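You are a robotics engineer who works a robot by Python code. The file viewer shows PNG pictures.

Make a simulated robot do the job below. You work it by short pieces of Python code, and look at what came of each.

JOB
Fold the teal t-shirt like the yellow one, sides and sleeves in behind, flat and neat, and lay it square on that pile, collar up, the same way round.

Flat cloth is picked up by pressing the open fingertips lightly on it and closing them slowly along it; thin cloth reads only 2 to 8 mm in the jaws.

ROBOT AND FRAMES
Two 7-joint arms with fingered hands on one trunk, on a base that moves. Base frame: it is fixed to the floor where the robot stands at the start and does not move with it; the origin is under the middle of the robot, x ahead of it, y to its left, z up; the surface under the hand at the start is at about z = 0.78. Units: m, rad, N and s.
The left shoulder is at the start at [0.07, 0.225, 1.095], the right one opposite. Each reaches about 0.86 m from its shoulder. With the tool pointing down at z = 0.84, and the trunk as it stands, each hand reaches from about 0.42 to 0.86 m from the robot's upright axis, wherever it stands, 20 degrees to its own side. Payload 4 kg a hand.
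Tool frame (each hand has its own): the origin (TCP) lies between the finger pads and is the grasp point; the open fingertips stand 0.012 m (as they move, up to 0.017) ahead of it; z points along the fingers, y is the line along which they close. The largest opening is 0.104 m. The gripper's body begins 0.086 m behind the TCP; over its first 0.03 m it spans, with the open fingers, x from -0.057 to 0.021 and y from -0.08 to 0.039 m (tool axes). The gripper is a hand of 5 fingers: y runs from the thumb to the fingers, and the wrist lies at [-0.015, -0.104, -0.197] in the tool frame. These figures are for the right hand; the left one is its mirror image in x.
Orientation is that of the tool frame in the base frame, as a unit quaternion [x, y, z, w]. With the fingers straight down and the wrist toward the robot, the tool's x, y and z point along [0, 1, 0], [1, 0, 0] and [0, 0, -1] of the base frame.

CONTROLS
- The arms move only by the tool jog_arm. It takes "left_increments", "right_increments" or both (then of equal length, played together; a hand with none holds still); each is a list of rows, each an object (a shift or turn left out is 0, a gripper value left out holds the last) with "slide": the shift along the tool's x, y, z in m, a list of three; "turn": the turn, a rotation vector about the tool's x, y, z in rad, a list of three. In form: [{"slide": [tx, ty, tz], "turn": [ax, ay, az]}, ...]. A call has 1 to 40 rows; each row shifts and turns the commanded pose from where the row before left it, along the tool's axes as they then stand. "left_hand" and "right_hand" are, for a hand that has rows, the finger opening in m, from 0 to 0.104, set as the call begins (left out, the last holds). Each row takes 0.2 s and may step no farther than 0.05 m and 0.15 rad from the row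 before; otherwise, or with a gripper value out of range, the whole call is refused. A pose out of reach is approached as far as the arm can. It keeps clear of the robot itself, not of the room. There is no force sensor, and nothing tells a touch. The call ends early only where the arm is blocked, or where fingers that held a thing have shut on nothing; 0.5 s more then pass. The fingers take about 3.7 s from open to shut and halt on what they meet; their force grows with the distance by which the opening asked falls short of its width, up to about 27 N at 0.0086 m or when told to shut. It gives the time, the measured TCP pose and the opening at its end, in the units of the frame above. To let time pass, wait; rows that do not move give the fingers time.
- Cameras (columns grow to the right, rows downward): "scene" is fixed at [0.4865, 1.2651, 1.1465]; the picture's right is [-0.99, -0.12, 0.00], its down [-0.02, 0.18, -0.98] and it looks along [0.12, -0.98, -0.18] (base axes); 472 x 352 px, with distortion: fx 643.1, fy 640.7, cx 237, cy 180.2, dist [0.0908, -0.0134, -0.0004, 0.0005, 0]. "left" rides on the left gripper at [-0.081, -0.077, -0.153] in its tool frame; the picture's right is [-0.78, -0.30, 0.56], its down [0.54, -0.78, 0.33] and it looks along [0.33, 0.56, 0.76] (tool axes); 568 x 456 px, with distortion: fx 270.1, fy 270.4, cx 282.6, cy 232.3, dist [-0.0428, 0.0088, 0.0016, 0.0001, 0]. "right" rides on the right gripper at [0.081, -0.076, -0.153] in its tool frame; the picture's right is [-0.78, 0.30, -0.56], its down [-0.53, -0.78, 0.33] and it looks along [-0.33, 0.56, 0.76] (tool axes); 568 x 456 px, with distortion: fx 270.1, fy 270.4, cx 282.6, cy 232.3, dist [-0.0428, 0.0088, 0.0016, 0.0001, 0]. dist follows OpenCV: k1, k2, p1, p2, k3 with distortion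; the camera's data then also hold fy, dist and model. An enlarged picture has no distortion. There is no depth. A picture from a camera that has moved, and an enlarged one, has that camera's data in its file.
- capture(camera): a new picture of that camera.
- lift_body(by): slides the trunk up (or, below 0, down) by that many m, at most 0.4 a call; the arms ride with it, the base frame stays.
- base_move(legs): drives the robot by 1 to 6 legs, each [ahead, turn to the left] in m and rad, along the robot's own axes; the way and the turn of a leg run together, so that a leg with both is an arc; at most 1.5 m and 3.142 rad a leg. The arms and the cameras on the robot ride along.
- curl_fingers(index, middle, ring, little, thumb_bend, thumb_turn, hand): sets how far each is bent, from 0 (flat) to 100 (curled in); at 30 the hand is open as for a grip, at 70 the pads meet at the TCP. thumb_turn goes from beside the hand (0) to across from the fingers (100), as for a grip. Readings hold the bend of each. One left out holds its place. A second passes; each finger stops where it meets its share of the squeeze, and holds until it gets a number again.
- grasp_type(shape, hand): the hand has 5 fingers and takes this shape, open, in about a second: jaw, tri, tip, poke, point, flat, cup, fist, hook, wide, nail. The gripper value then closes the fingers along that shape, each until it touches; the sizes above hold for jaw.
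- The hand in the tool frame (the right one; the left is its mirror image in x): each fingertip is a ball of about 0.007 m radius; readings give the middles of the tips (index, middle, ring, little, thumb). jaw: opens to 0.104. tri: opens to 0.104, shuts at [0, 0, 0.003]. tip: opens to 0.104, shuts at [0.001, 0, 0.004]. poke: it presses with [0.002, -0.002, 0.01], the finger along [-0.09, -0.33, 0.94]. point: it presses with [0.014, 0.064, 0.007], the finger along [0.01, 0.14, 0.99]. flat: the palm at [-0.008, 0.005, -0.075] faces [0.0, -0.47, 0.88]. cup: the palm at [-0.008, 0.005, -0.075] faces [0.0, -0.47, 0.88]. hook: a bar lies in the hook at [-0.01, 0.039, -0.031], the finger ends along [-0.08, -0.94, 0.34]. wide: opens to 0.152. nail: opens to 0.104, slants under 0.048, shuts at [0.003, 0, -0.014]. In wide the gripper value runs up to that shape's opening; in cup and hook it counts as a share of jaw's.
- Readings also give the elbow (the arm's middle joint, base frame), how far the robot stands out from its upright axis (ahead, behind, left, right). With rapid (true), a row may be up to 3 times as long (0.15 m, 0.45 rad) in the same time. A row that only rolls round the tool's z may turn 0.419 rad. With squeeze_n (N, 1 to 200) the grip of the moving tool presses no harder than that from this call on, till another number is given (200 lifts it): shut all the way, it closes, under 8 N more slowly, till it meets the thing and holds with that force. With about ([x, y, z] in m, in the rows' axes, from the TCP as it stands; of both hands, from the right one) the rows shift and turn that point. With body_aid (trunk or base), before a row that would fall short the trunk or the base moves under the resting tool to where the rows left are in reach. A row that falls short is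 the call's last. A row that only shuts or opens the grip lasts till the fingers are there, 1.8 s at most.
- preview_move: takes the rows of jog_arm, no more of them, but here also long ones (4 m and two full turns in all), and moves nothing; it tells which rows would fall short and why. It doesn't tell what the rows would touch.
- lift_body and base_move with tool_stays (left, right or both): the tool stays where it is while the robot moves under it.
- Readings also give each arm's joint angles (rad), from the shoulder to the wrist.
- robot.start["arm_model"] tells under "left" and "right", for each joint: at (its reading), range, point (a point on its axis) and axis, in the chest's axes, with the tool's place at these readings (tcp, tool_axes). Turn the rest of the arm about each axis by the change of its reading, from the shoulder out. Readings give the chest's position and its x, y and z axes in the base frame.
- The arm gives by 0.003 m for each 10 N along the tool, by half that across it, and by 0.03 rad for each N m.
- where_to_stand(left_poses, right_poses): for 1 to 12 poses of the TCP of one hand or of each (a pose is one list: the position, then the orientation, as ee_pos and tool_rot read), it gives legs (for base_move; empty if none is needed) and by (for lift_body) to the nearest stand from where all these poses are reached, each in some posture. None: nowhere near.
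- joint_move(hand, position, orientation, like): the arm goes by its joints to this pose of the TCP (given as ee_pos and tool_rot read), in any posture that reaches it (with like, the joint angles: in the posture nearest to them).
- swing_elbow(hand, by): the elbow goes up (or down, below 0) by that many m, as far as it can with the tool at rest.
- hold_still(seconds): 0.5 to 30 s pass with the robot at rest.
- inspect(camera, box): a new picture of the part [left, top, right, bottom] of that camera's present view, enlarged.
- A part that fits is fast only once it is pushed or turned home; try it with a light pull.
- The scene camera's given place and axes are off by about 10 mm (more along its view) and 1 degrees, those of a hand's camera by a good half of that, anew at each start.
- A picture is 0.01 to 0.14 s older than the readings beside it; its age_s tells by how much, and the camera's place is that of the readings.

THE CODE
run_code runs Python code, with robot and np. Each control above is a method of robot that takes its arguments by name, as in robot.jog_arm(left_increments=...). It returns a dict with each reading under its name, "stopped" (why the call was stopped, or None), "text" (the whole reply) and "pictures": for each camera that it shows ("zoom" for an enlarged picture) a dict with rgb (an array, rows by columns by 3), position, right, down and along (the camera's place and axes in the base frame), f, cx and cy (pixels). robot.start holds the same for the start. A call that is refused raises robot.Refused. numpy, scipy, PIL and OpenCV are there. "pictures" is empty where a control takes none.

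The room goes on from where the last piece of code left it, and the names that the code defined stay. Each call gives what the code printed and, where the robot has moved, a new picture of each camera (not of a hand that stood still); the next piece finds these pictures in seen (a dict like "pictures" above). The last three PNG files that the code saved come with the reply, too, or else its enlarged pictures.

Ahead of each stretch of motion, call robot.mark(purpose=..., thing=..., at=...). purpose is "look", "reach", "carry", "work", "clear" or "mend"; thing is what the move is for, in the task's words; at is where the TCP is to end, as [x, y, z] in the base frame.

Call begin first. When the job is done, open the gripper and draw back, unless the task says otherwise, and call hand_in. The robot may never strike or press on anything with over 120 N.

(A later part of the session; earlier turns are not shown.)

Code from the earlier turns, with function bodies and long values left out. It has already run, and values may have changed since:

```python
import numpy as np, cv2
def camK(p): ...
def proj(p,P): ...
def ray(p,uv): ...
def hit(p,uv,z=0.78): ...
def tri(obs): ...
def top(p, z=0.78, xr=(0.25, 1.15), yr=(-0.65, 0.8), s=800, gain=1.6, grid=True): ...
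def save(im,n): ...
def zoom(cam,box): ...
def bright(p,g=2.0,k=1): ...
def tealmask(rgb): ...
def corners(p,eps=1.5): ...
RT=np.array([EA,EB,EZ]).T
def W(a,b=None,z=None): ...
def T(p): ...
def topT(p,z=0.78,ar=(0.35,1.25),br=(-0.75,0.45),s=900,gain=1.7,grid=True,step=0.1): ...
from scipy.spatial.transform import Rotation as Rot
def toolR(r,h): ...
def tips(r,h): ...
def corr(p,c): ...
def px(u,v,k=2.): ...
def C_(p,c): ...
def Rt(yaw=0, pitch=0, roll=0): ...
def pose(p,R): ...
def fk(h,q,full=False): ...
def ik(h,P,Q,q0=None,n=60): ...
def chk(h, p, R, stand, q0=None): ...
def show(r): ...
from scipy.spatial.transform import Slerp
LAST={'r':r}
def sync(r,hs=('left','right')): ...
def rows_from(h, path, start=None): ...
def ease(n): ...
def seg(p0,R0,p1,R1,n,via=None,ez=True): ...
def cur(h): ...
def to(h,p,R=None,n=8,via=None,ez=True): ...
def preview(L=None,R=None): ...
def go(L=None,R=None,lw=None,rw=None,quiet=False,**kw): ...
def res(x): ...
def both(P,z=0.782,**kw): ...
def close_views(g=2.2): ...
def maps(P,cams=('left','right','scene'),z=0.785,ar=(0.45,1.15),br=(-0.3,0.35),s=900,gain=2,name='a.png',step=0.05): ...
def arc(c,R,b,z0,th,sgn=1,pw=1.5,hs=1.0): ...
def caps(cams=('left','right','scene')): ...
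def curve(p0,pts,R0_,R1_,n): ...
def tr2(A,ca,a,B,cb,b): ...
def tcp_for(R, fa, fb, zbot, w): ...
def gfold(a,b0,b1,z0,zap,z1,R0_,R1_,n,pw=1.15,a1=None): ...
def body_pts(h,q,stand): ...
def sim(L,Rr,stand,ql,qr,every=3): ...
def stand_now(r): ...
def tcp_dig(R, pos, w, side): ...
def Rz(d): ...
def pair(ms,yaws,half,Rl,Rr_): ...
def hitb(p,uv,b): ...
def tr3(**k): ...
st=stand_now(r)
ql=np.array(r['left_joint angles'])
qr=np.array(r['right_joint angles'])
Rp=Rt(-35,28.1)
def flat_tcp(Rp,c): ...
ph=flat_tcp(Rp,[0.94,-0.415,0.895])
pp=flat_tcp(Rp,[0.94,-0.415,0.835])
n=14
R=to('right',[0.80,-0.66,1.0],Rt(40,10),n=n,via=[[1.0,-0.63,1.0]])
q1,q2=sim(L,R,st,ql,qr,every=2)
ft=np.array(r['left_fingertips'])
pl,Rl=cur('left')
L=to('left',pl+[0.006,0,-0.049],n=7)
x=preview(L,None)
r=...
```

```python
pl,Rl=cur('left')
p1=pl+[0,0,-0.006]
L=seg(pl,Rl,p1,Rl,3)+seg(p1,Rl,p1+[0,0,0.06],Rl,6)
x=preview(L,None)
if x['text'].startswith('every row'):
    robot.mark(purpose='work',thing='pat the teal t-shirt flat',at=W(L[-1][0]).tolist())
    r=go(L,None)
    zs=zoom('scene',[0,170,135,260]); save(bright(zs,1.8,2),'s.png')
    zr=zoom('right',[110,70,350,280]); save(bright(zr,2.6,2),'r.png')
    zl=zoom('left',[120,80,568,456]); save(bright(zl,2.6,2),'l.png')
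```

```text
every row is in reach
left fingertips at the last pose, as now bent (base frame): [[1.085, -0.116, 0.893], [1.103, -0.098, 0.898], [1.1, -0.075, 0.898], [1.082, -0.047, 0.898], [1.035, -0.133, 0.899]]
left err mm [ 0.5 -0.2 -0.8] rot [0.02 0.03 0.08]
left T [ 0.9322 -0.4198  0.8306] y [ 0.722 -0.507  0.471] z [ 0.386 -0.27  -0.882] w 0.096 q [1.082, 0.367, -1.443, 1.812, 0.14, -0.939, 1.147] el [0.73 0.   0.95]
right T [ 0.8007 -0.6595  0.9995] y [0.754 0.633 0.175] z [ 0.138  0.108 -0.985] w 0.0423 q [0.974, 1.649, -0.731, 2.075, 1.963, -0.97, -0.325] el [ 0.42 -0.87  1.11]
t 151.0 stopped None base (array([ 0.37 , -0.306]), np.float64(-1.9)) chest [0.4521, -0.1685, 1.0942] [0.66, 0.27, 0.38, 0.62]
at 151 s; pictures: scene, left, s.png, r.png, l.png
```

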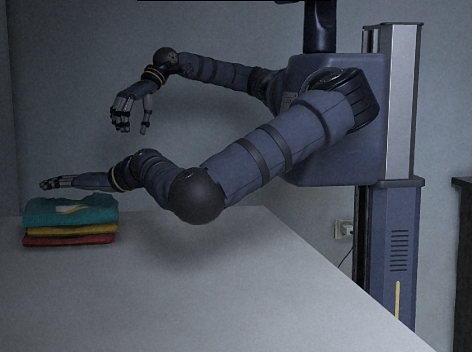

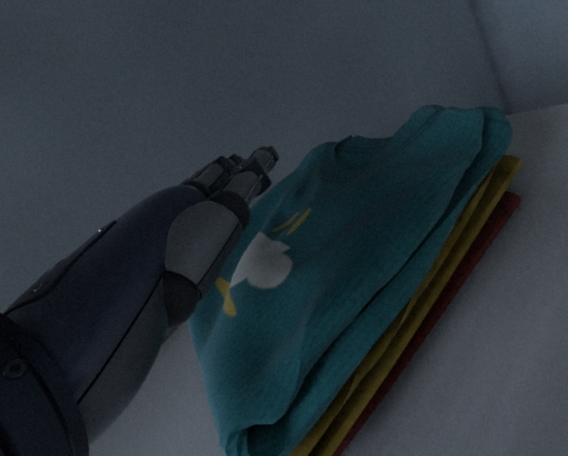

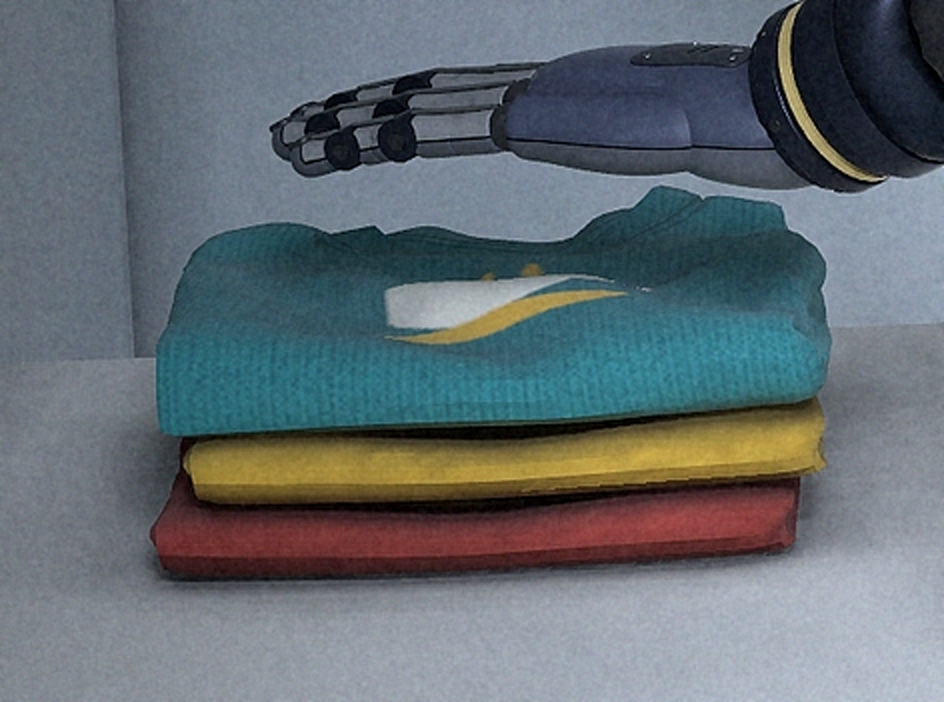

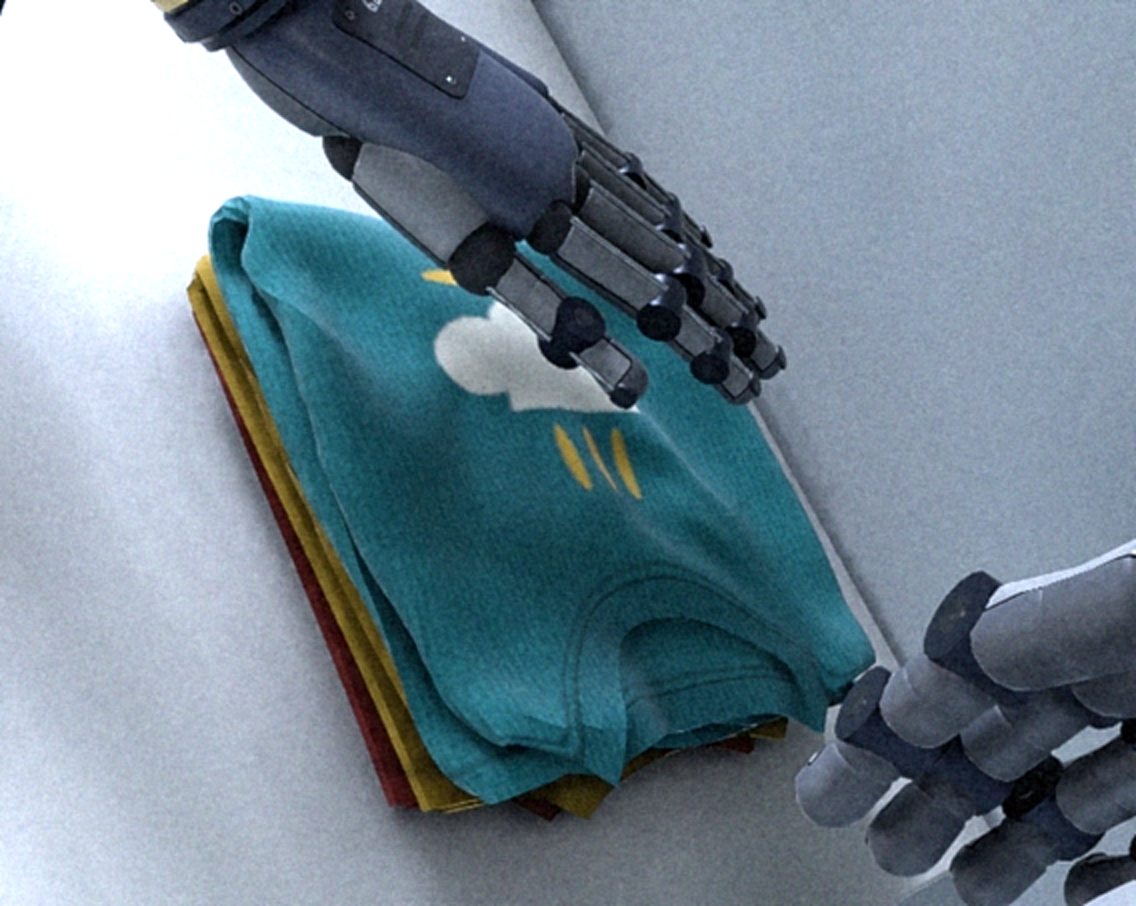

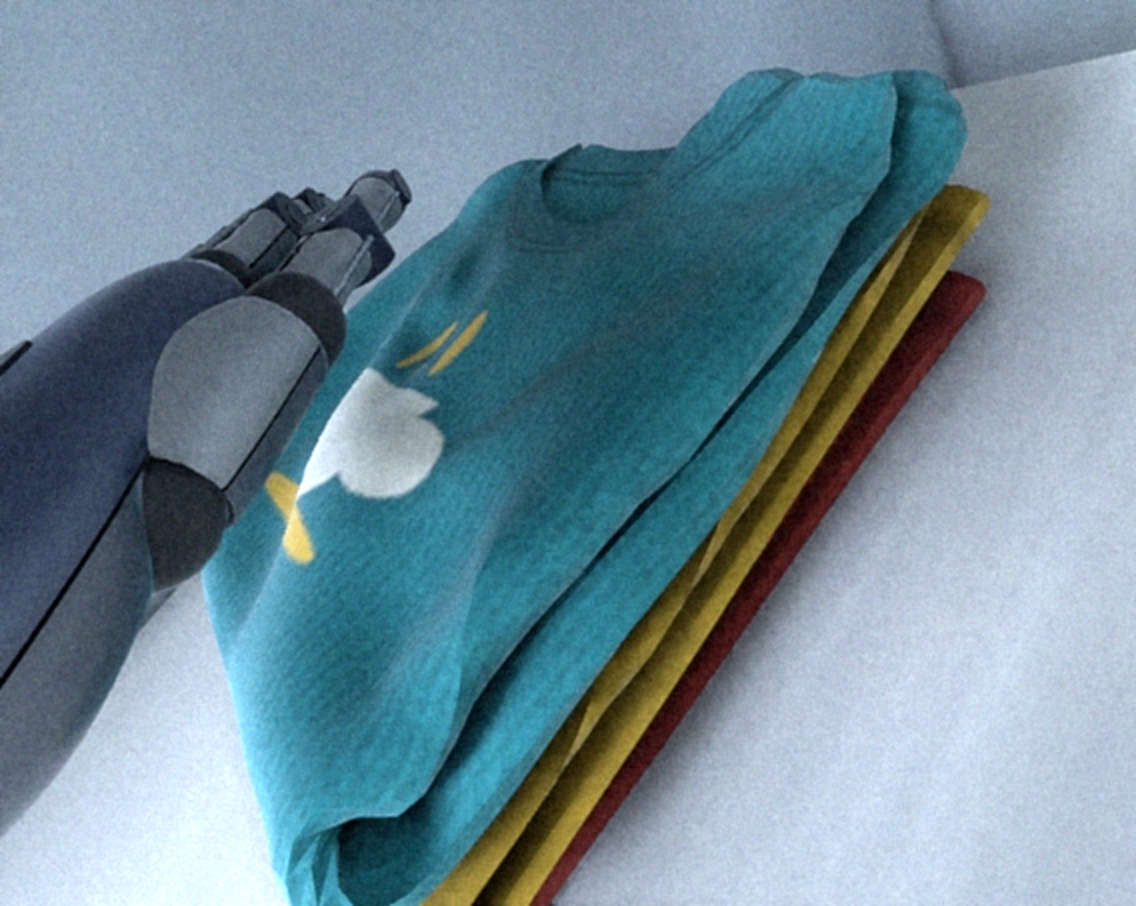

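```python
r=LAST['r']; st=stand_now(r); ql=np.array(r['left_joint angles']); qr=np.array(r['right_joint angles'])
pl,Rl=cur('left'); pr,Rr_=cur('right')
Rq=Rt(-12,28.1)
pp=flat_tcp(Rq,[0.962,-0.532,0.8375]); print(pp)
n=12
L=to('left',pp,Rq,n=n,via=[pl+[0,-0.06,0.005],pp+[0,0,0.075]])
x=preview(L,None)
sim(L,[(pr,Rr_)]*n,st,ql,qr,every=2)
ft=np.array(r['left_fingertips'])
for p,Q in L[1::2]:
    Rm=RT.T@Q; print((p+ft@Rm.T)[[0,1,3,4]].round(3).tolist(),'cam',(p+Rm@[-0.081,-0.077,-0.153]).round(3))
print(T(tips(r,'right')).round(3))
```

```text
[ 0.95060735 -0.54184651  0.76893327]
every row is in reach
left fingertips at the last pose, as now bent (base frame): [[1.151, -0.197, 0.835], [1.159, -0.174, 0.836], [1.147, -0.153, 0.836], [1.12, -0.134, 0.836], [1.109, -0.232, 0.836]]
0 L [ 1.1  0.3 -1.4  1.8  0.1 -1.   1.2] 0.0 [ 0.73 -0.01  0.95] R [ 1.   1.6 -0.7  2.1  2.  -1.  -0.3] 0.0 [ 0.42 -0.87  1.11] gap 0.207 27 23
2 L [ 1.1  0.2 -1.4  1.7  0.1 -1.1  1.2] 0.0 [ 0.74 -0.04  0.94] R [ 1.   1.6 -0.7  2.1  2.  -1.  -0.3] 0.0 [ 0.42 -0.87  1.11] gap 0.172 27 23
4 L [ 1.1  0.1 -1.4  1.6  0.  -1.1  1.2] 0.0 [ 0.74 -0.09  0.94] R [ 1.   1.6 -0.7  2.1  2.  -1.  -0.3] 0.0 [ 0.42 -0.87  1.11] gap 0.132 27 23
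6 L [ 1.1 -0.  -1.4  1.5 -0.  -1.2  1.3] 0.0 [ 0.73 -0.13  0.93] R [ 1.   1.6 -0.7  2.1  2.  -1.  -0.3] 0.0 [ 0.42 -0.87  1.11] gap 0.102 27 23
8 L [ 1.  -0.1 -1.5  1.3 -0.1 -1.2  1.4] 0.0 [ 0.72 -0.16  0.93] R [ 1.   1.6 -0.7  2.1  2.  -1.  -0.3] 0.0 [ 0.42 -0.87  1.11] gap 0.095 27 23
10 L [ 1.  -0.2 -1.5  1.2 -0.2 -1.2  1.4] 0.0 [ 0.71 -0.18  0.92] R [ 1.   1.6 -0.7  2.1  2.  -1.  -0.3] 0.0 [ 0.42 -0.87  1.11] gap 0.109 27 23
11 L [ 1.  -0.2 -1.5  1.2 -0.2 -1.2  1.4] 0.0 [ 0.71 -0.19  0.92] R [ 1.   1.6 -0.7  2.1  2.  -1.  -0.3] 0.0 [ 0.42 -0.87  1.11] gap 0.118 27 23
[[0.988, -0.489, 0.9], [1.009, -0.476, 0.901], [1.004, -0.422, 0.901], [0.935, -0.49, 0.901]] cam [ 0.771 -0.435  0.932]
[[0.994, -0.516, 0.902], [1.015, -0.501, 0.902], [1.006, -0.447, 0.902], [0.941, -0.52, 0.902]] cam [ 0.774 -0.477  0.933]
[[1.003, -0.542, 0.897], [1.022, -0.526, 0.898], [1.009, -0.473, 0.898], [0.951, -0.551, 0.898]] cam [ 0.78  -0.522  0.929]
[[1.011, -0.561, 0.883], [1.029, -0.543, 0.884], [1.012, -0.491, 0.883], [0.96, -0.574, 0.884]] cam [ 0.788 -0.559  0.915]
[[1.017, -0.569, 0.86], [1.034, -0.549, 0.861], [1.012, -0.499, 0.86], [0.967, -0.585, 0.861]] cam [ 0.794 -0.582  0.891]
[[1.019, -0.568, 0.836], [1.035, -0.548, 0.837], [1.011, -0.498, 0.836], [0.969, -0.586, 0.837]] cam [ 0.797 -0.592  0.868]
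[[ 0.819 -0.637  1.   ]
 [ 0.829 -0.65   1.   ]
 [ 0.84  -0.662  1.005]
 [ 0.85  -0.675  1.017]
 [ 0.78  -0.677  0.992]]
at 151 s; pictures: scene
```

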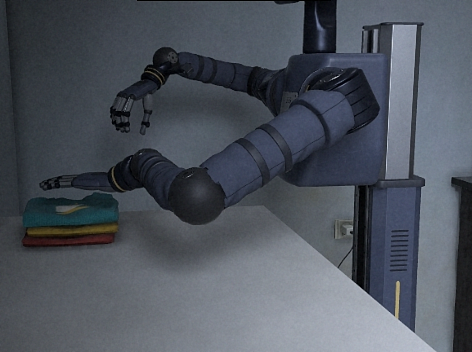

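```python
n=14
pp=flat_tcp(Rq,[0.958,-0.528,0.838])
up=pp+[0,0,0.075]
P1=seg(pl,Rl,pp,Rq,n,via=[pl+[0.005,-0.08,0.005],up,up-[0,0,0.01]])
sl=Slerp([0,1],Rot.from_matrix([Rl,Rq])); e=np.r_[ease(9),np.ones(n-9)]
P1=[(p,sl(min(t,1)).as_matrix()) for (p,_),t in zip(P1,e)]
L=P1+[(pp,Rq)]+seg(pp,Rq,pp+[0,0,0.065],Rq,6)
print(np.round([p for p,_ in L],3))
x=preview(L,None)
if x['text'].startswith('every row'):
    robot.mark(purpose='work',thing='pat the collar end of the teal t-shirt flat',at=W(L[-1][0]).tolist())
    r=go(L,None)
    zs=zoom('scene',[0,170,135,260]); save(bright(zs,1.8,2),'s.png')
    zr=zoom('right',[110,70,350,280]); save(bright(zr,2.6,2),'r.png')
    zl=zoom('left',[120,140,500,456]); save(bright(zl,2.6,2),'l.png')
```

```text
[[ 0.933 -0.433  0.832]
 [ 0.934 -0.449  0.834]
 [ 0.936 -0.466  0.835]
 [ 0.937 -0.483  0.836]
 [ 0.94  -0.498  0.837]
 [ 0.941 -0.511  0.836]
 [ 0.943 -0.521  0.834]
 [ 0.945 -0.528  0.83 ]
 [ 0.946 -0.533  0.824]
 [ 0.946 -0.536  0.815]
 [ 0.946 -0.537  0.804]
 [ 0.947 -0.538  0.792]
 [ 0.947 -0.538  0.78 ]
 [ 0.947 -0.538  0.769]
 [ 0.947 -0.538  0.769]
 [ 0.947 -0.538  0.777]
 [ 0.947 -0.538  0.789]
 [ 0.947 -0.538  0.802]
 [ 0.947 -0.538  0.815]
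 [ 0.947 -0.538  0.827]
 [ 0.947 -0.538  0.834]]
every row is in reach
left fingertips at the last pose, as now bent (base frame): [[1.146, -0.194, 0.901], [1.154, -0.171, 0.901], [1.142, -0.15, 0.901], [1.115, -0.132, 0.901], [1.104, -0.23, 0.902]]
left err mm [ 0.5 -0.3 -0.5] rot [ 0.31 -0.08  0.03]
left T [ 0.9471 -0.5382  0.8339] y [ 0.865 -0.184  0.466] z [ 0.456 -0.098 -0.885] w 0.096 q [1.133, -0.183, -1.51, 1.323, 0.007, -1.346, 1.435] el [ 0.74 -0.18  0.96]
right T [ 0.8009 -0.6597  0.9995] y [0.754 0.633 0.175] z [ 0.138  0.108 -0.985] w 0.0423 q [0.972, 1.651, -0.733, 2.077, 1.963, -0.967, -0.326] el [ 0.42 -0.87  1.12]
t 155.5 stopped None base (array([ 0.37 , -0.306]), np.float64(-1.9)) chest [0.4522, -0.1687, 1.0954] [0.68, 0.27, 0.31, 0.62]
at 156 s; pictures: scene, left, s.png, r.png, l.png
```

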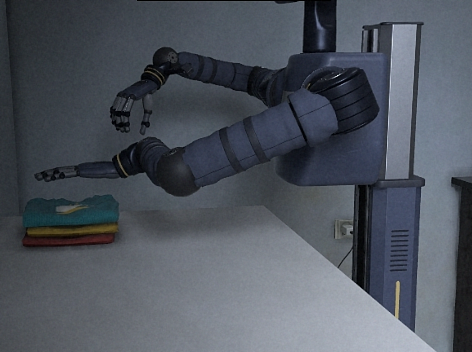

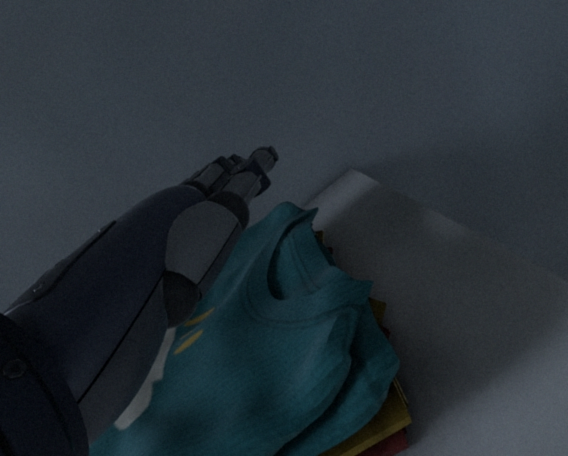

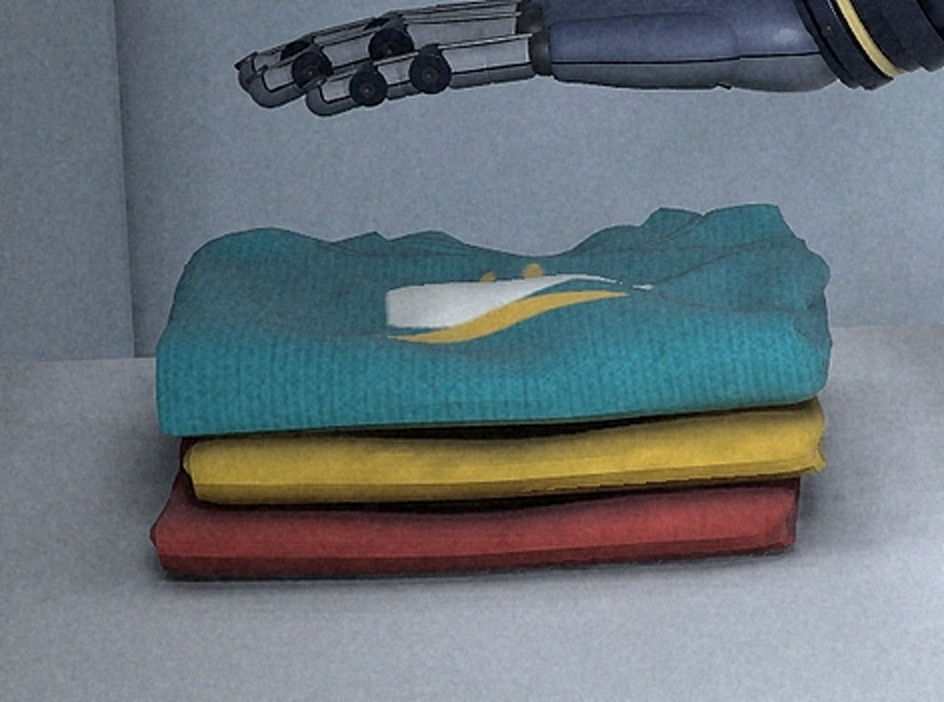

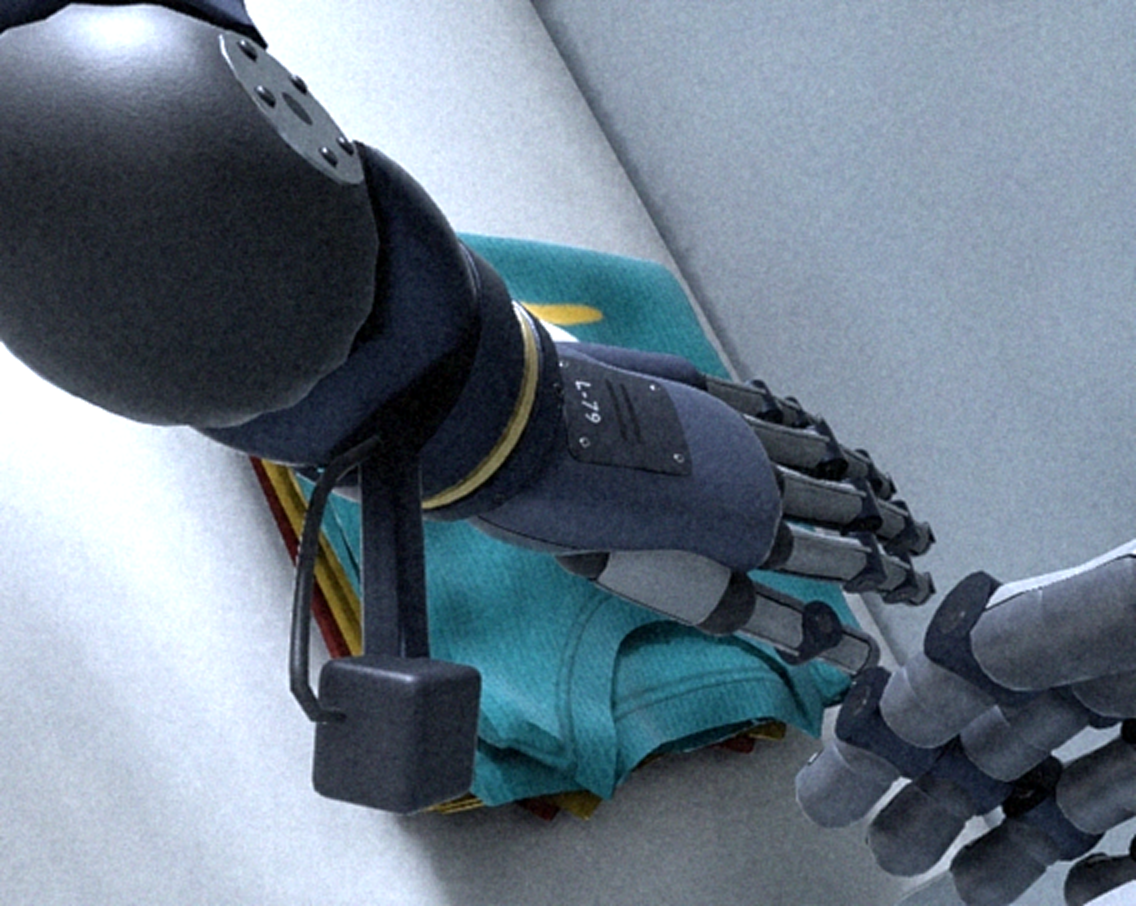

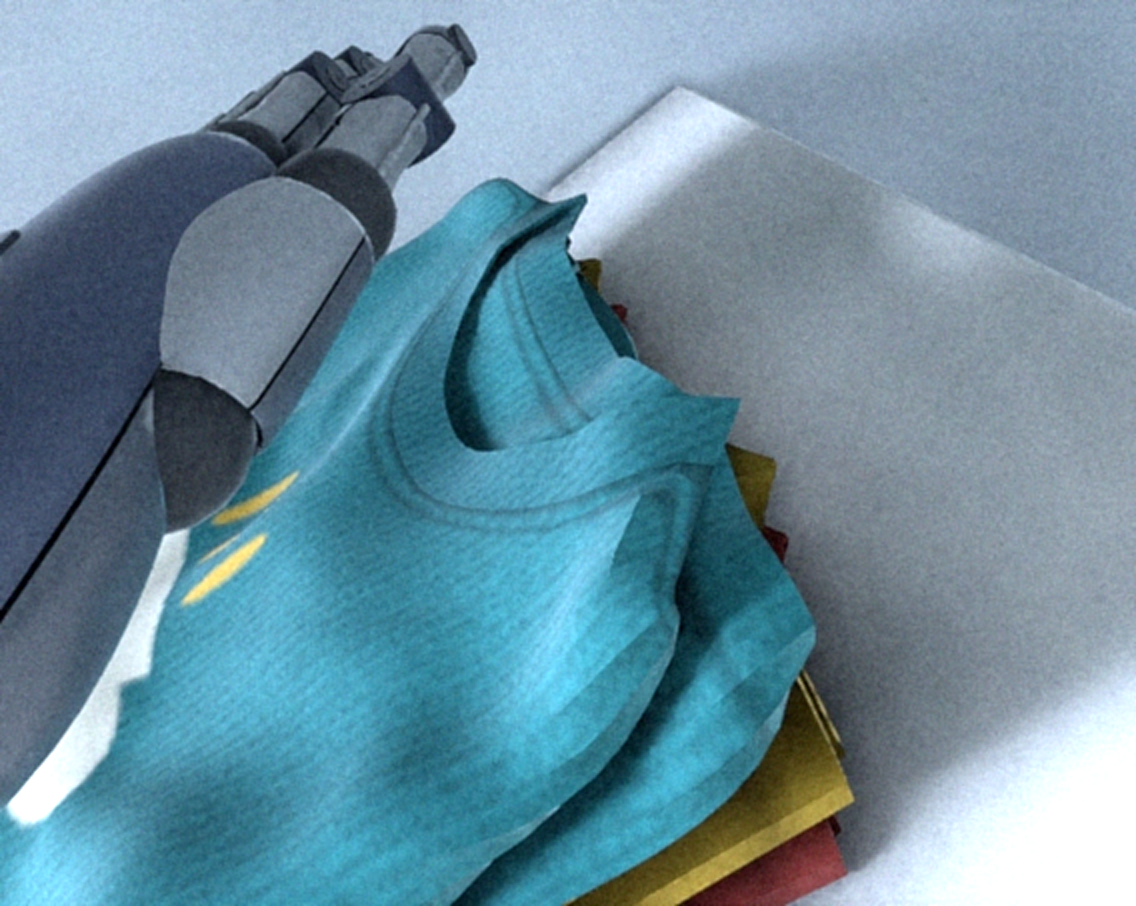

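```python
pl,Rl=cur('left'); r=LAST['r']; ql=np.array(r['left_joint angles']); qr=np.array(r['right_joint angles'])
n=14
L=to('left',[0.79,-0.25,0.985],Rt(-45,15),n=n,via=[pl+[-0.01,0.12,0.08]])
x=preview(L,None)
sim(L,[cur('right')]*n,st,ql,qr,every=3)
if x['text'].startswith('every row'):
    robot.mark(purpose='clear',thing='draw the hands back from the pile',at=W(L[-1][0]).tolist())
    r=go(L,None)
    zs=zoom('scene',[0,170,135,260]); save(bright(zs,1.8,2),'s.png')
    zr=zoom('right',[120,100,330,280]); save(bright(zr,2.6,2),'r.png')
    P=caps(); save(bright(P['left'],2.4,2),'l.png')
```

```text
every row is in reach
left fingertips at the last pose, as now bent (base frame): [[0.902, -0.021, 1.034], [0.921, -0.005, 1.031], [0.922, 0.019, 1.033], [0.911, 0.049, 1.039], [0.85, -0.029, 1.045]]
0 L [ 1.1 -0.1 -1.5  1.4  0.  -1.4  1.4] 0.0 [ 0.74 -0.16  0.96] R [ 1.   1.6 -0.7  2.1  2.  -1.  -0.3] 0.0 [ 0.42 -0.87  1.11] gap 0.065 27 23
3 L [ 1.2  0.1 -1.4  1.7  0.2 -1.3  1.3] 0.0 [ 0.76 -0.09  0.98] R [ 1.   1.6 -0.7  2.1  2.  -1.  -0.3] 0.0 [ 0.42 -0.87  1.11] gap 0.105 27 23
6 L [ 1.3  0.3 -1.4  2.   0.4 -1.3  1.1] 0.0 [ 0.75 -0.01  1.  ] R [ 1.   1.6 -0.7  2.1  2.  -1.  -0.3] 0.0 [ 0.42 -0.87  1.11] gap 0.196 27 23
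9 L [ 1.3  0.6 -1.3  2.2  0.7 -1.3  1. ] 0.0 [0.73 0.08 1.03] R [ 1.   1.6 -0.7  2.1  2.  -1.  -0.3] 0.0 [ 0.42 -0.87  1.11] gap 0.252 27 0
12 L [ 1.4  0.9 -1.2  2.4  1.  -1.2  0.8] 0.0 [0.68 0.15 1.06] R [ 1.   1.6 -0.7  2.1  2.  -1.  -0.3] 0.0 [ 0.42 -0.87  1.11] gap 0.28 27 0
13 L [ 1.4  1.  -1.1  2.4  1.1 -1.2  0.8] 0.0 [0.66 0.17 1.06] R [ 1.   1.6 -0.7  2.1  2.  -1.  -0.3] 0.0 [ 0.42 -0.87  1.11] gap 0.289 27 0
left err mm [-0.1 -0.6 -0.1] rot [ 0.01 -0.33 -0.11]
left T [ 0.7899 -0.2506  0.9849] y [ 0.684 -0.682  0.259] z [ 0.179 -0.187 -0.966] w 0.096 q [1.419, 0.963, -1.171, 2.449, 1.108, -1.136, 0.805] el [0.66 0.17 1.07]
right T [ 0.8006 -0.6596  0.9995] y [0.754 0.633 0.175] z [ 0.138  0.108 -0.985] w 0.0423 q [0.974, 1.649, -0.731, 2.075, 1.963, -0.97, -0.325] el [ 0.42 -0.87  1.11]
t 158.8 stopped None base (array([ 0.37 , -0.306]), np.float64(-1.9)) chest [0.4521, -0.1686, 1.094] [0.52, 0.27, 0.56, 0.62]
at 159 s; pictures: scene, left, s.png, r.png, l.png
```

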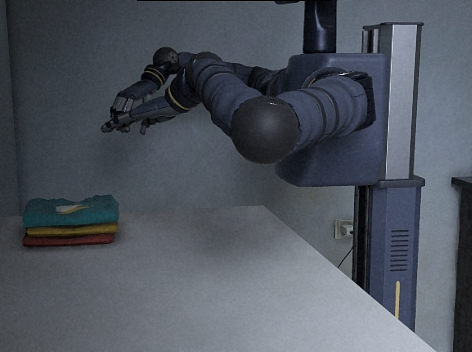

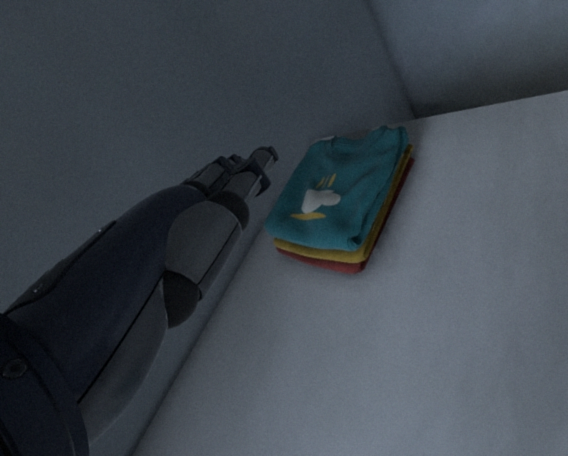

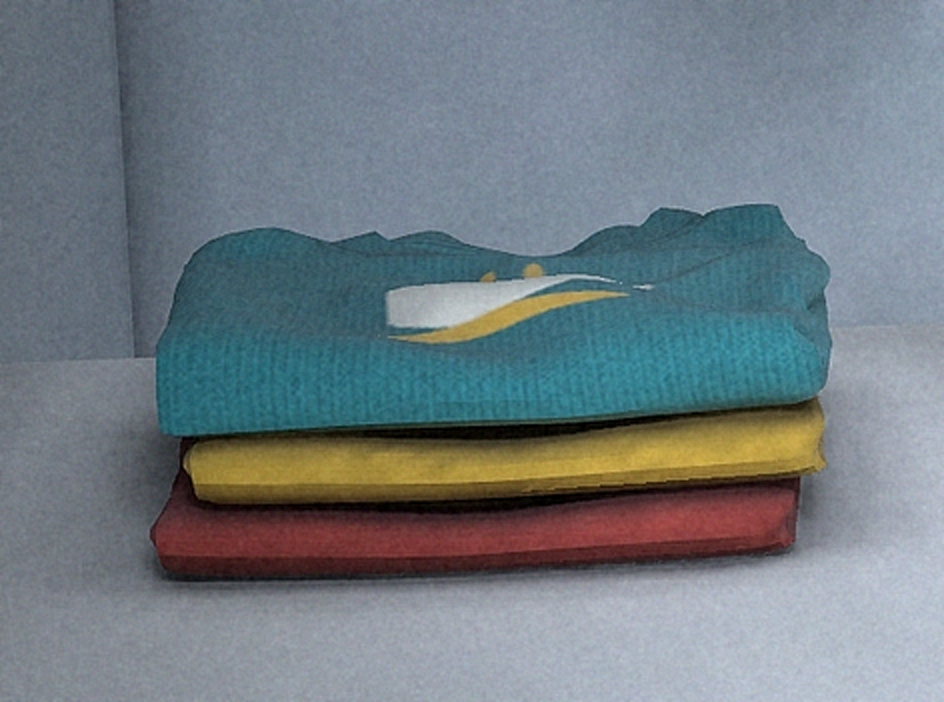

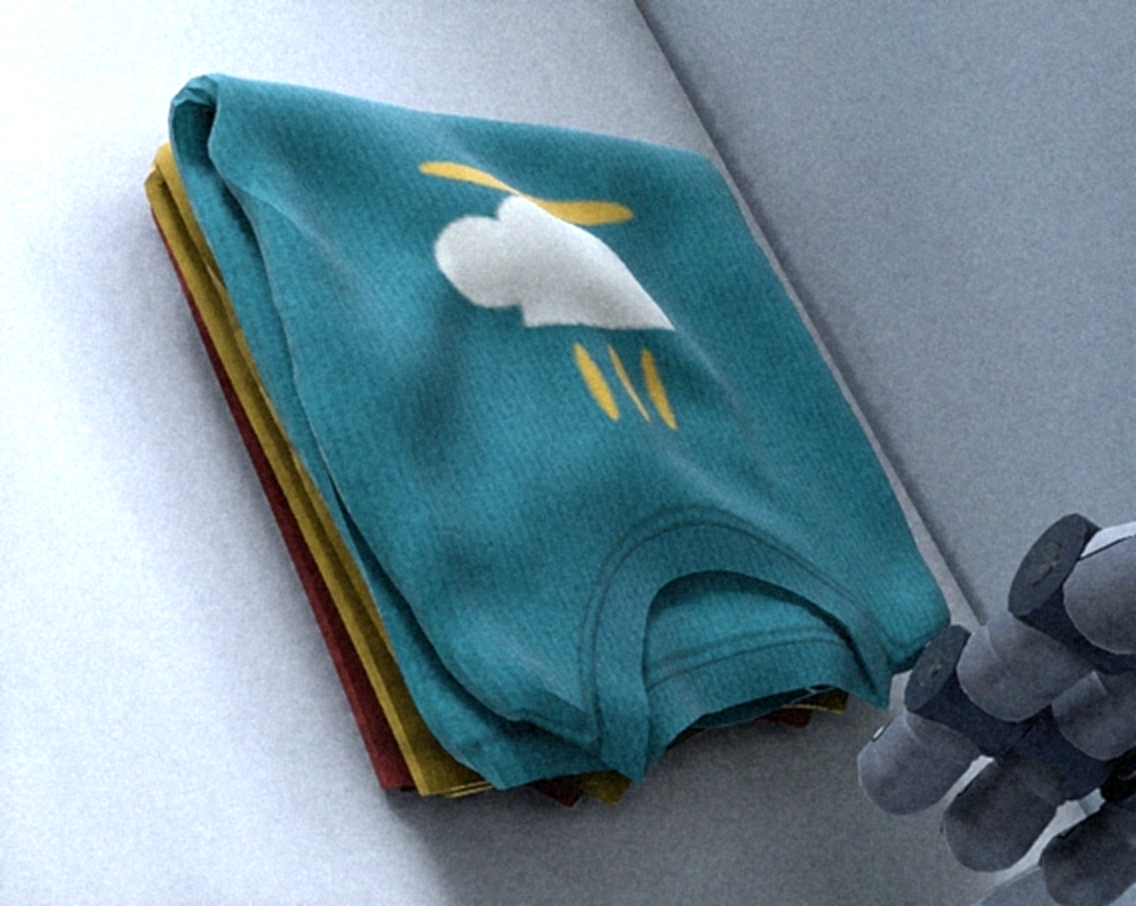

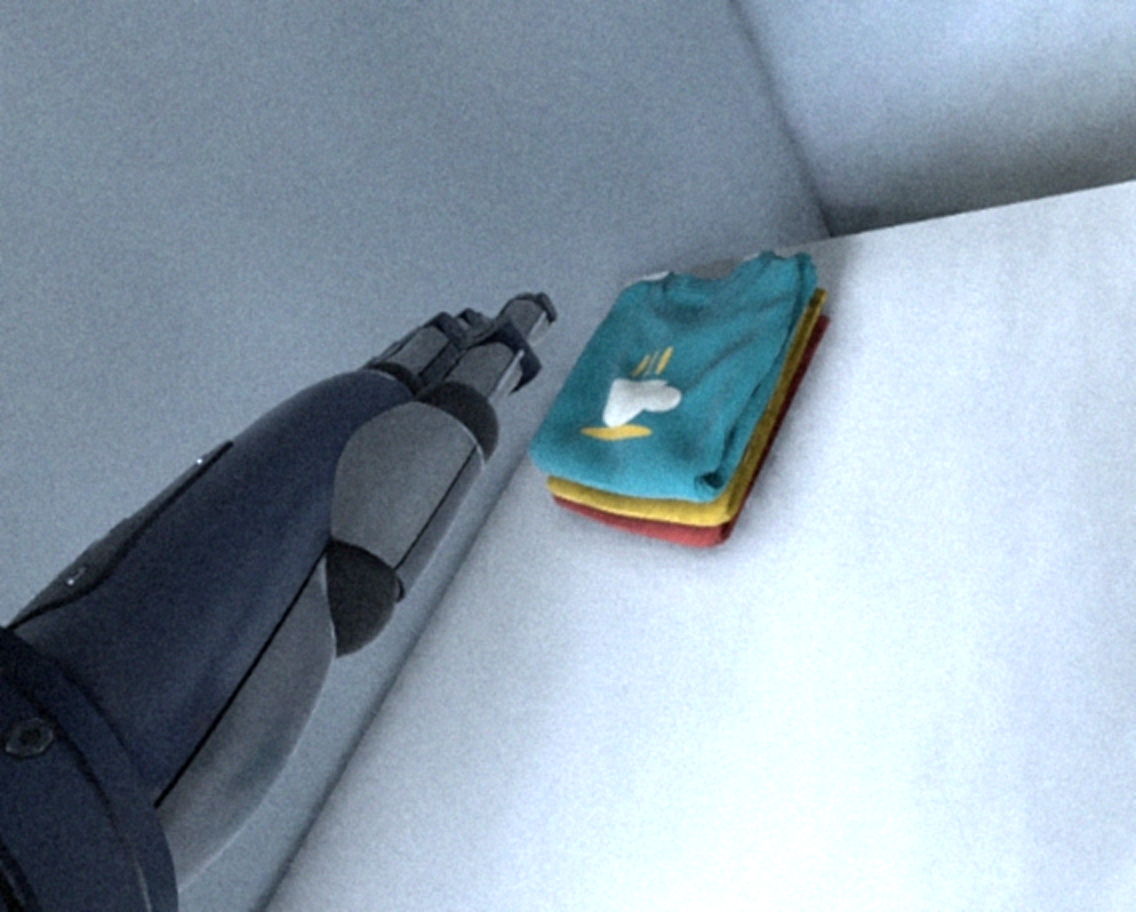

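```python
zl=zoom('left',[245,110,445,285])
save(np.hstack([topT(C_(zl,'left'),z=0.845,ar=(0.8,1.1),br=(-0.62,-0.28),s=2000,gain=2.6,step=0.02),topT(C_(zr,'right'),z=0.845,ar=(0.8,1.1),br=(-0.62,-0.28),s=2000,gain=2.8,step=0.02)]),'a.png')
s0=robot.start['pictures']['scene']['rgb'][180:260,0:140]; s1=P['scene']['rgb'][180:260,0:140]
im=np.hstack([s0,s1]); save(cv2.resize(np.clip(im*1.8,0,255).astype(np.uint8),None,fx=5,fy=5,interpolation=cv2.INTER_CUBIC),'s.png')
save(bright(zl,2.4,2),'l.png')
```

```text
at 159 s; pictures: a.png, s.png, l.png
```

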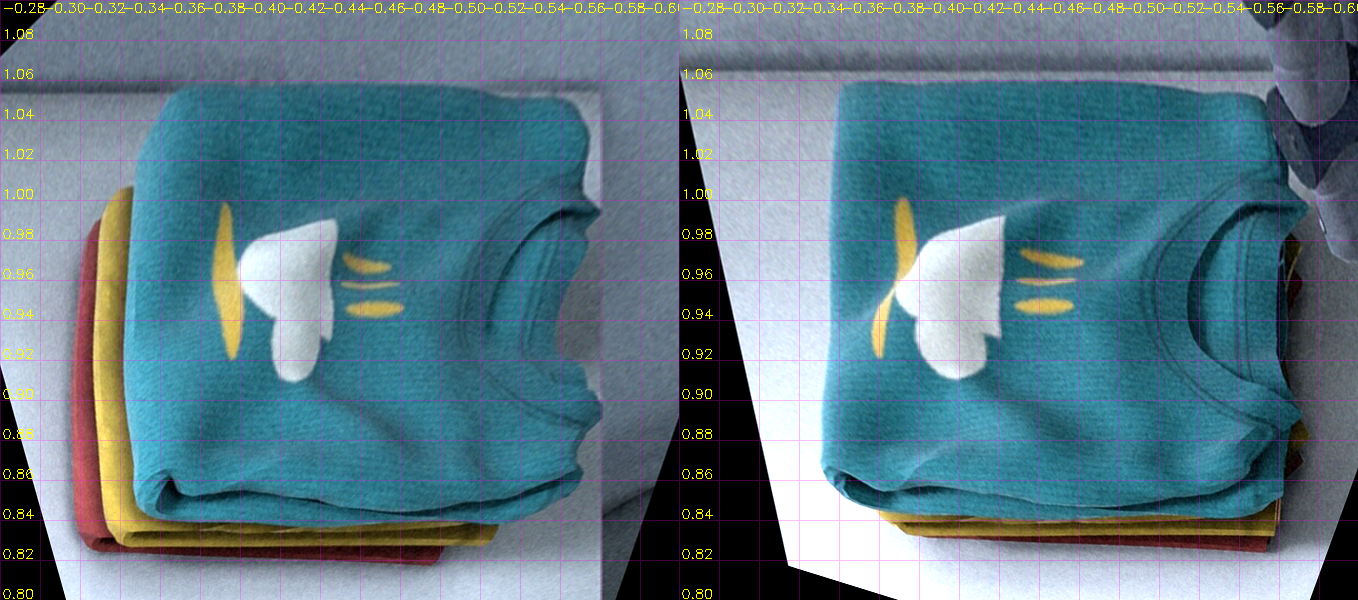

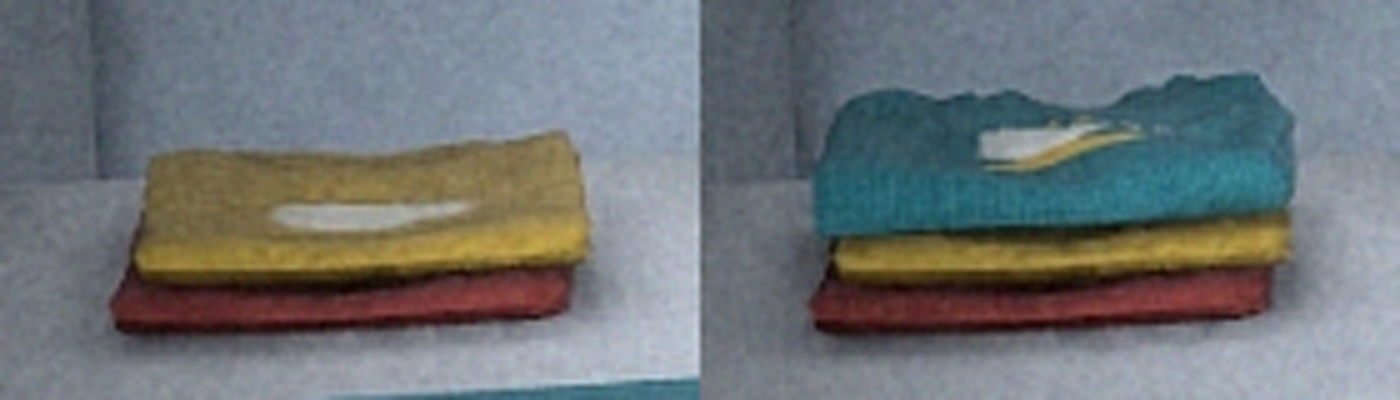

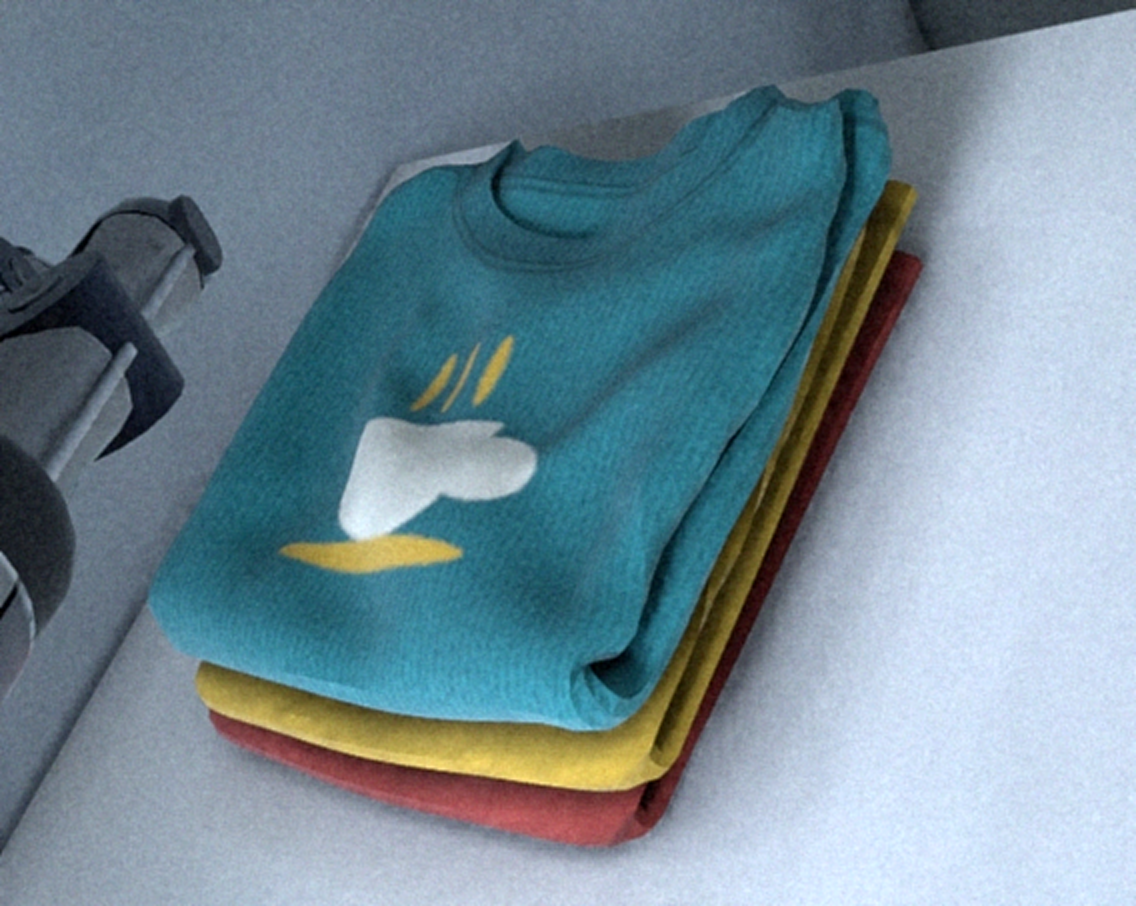

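Request:
hand_in()

```text
Handed in.
```

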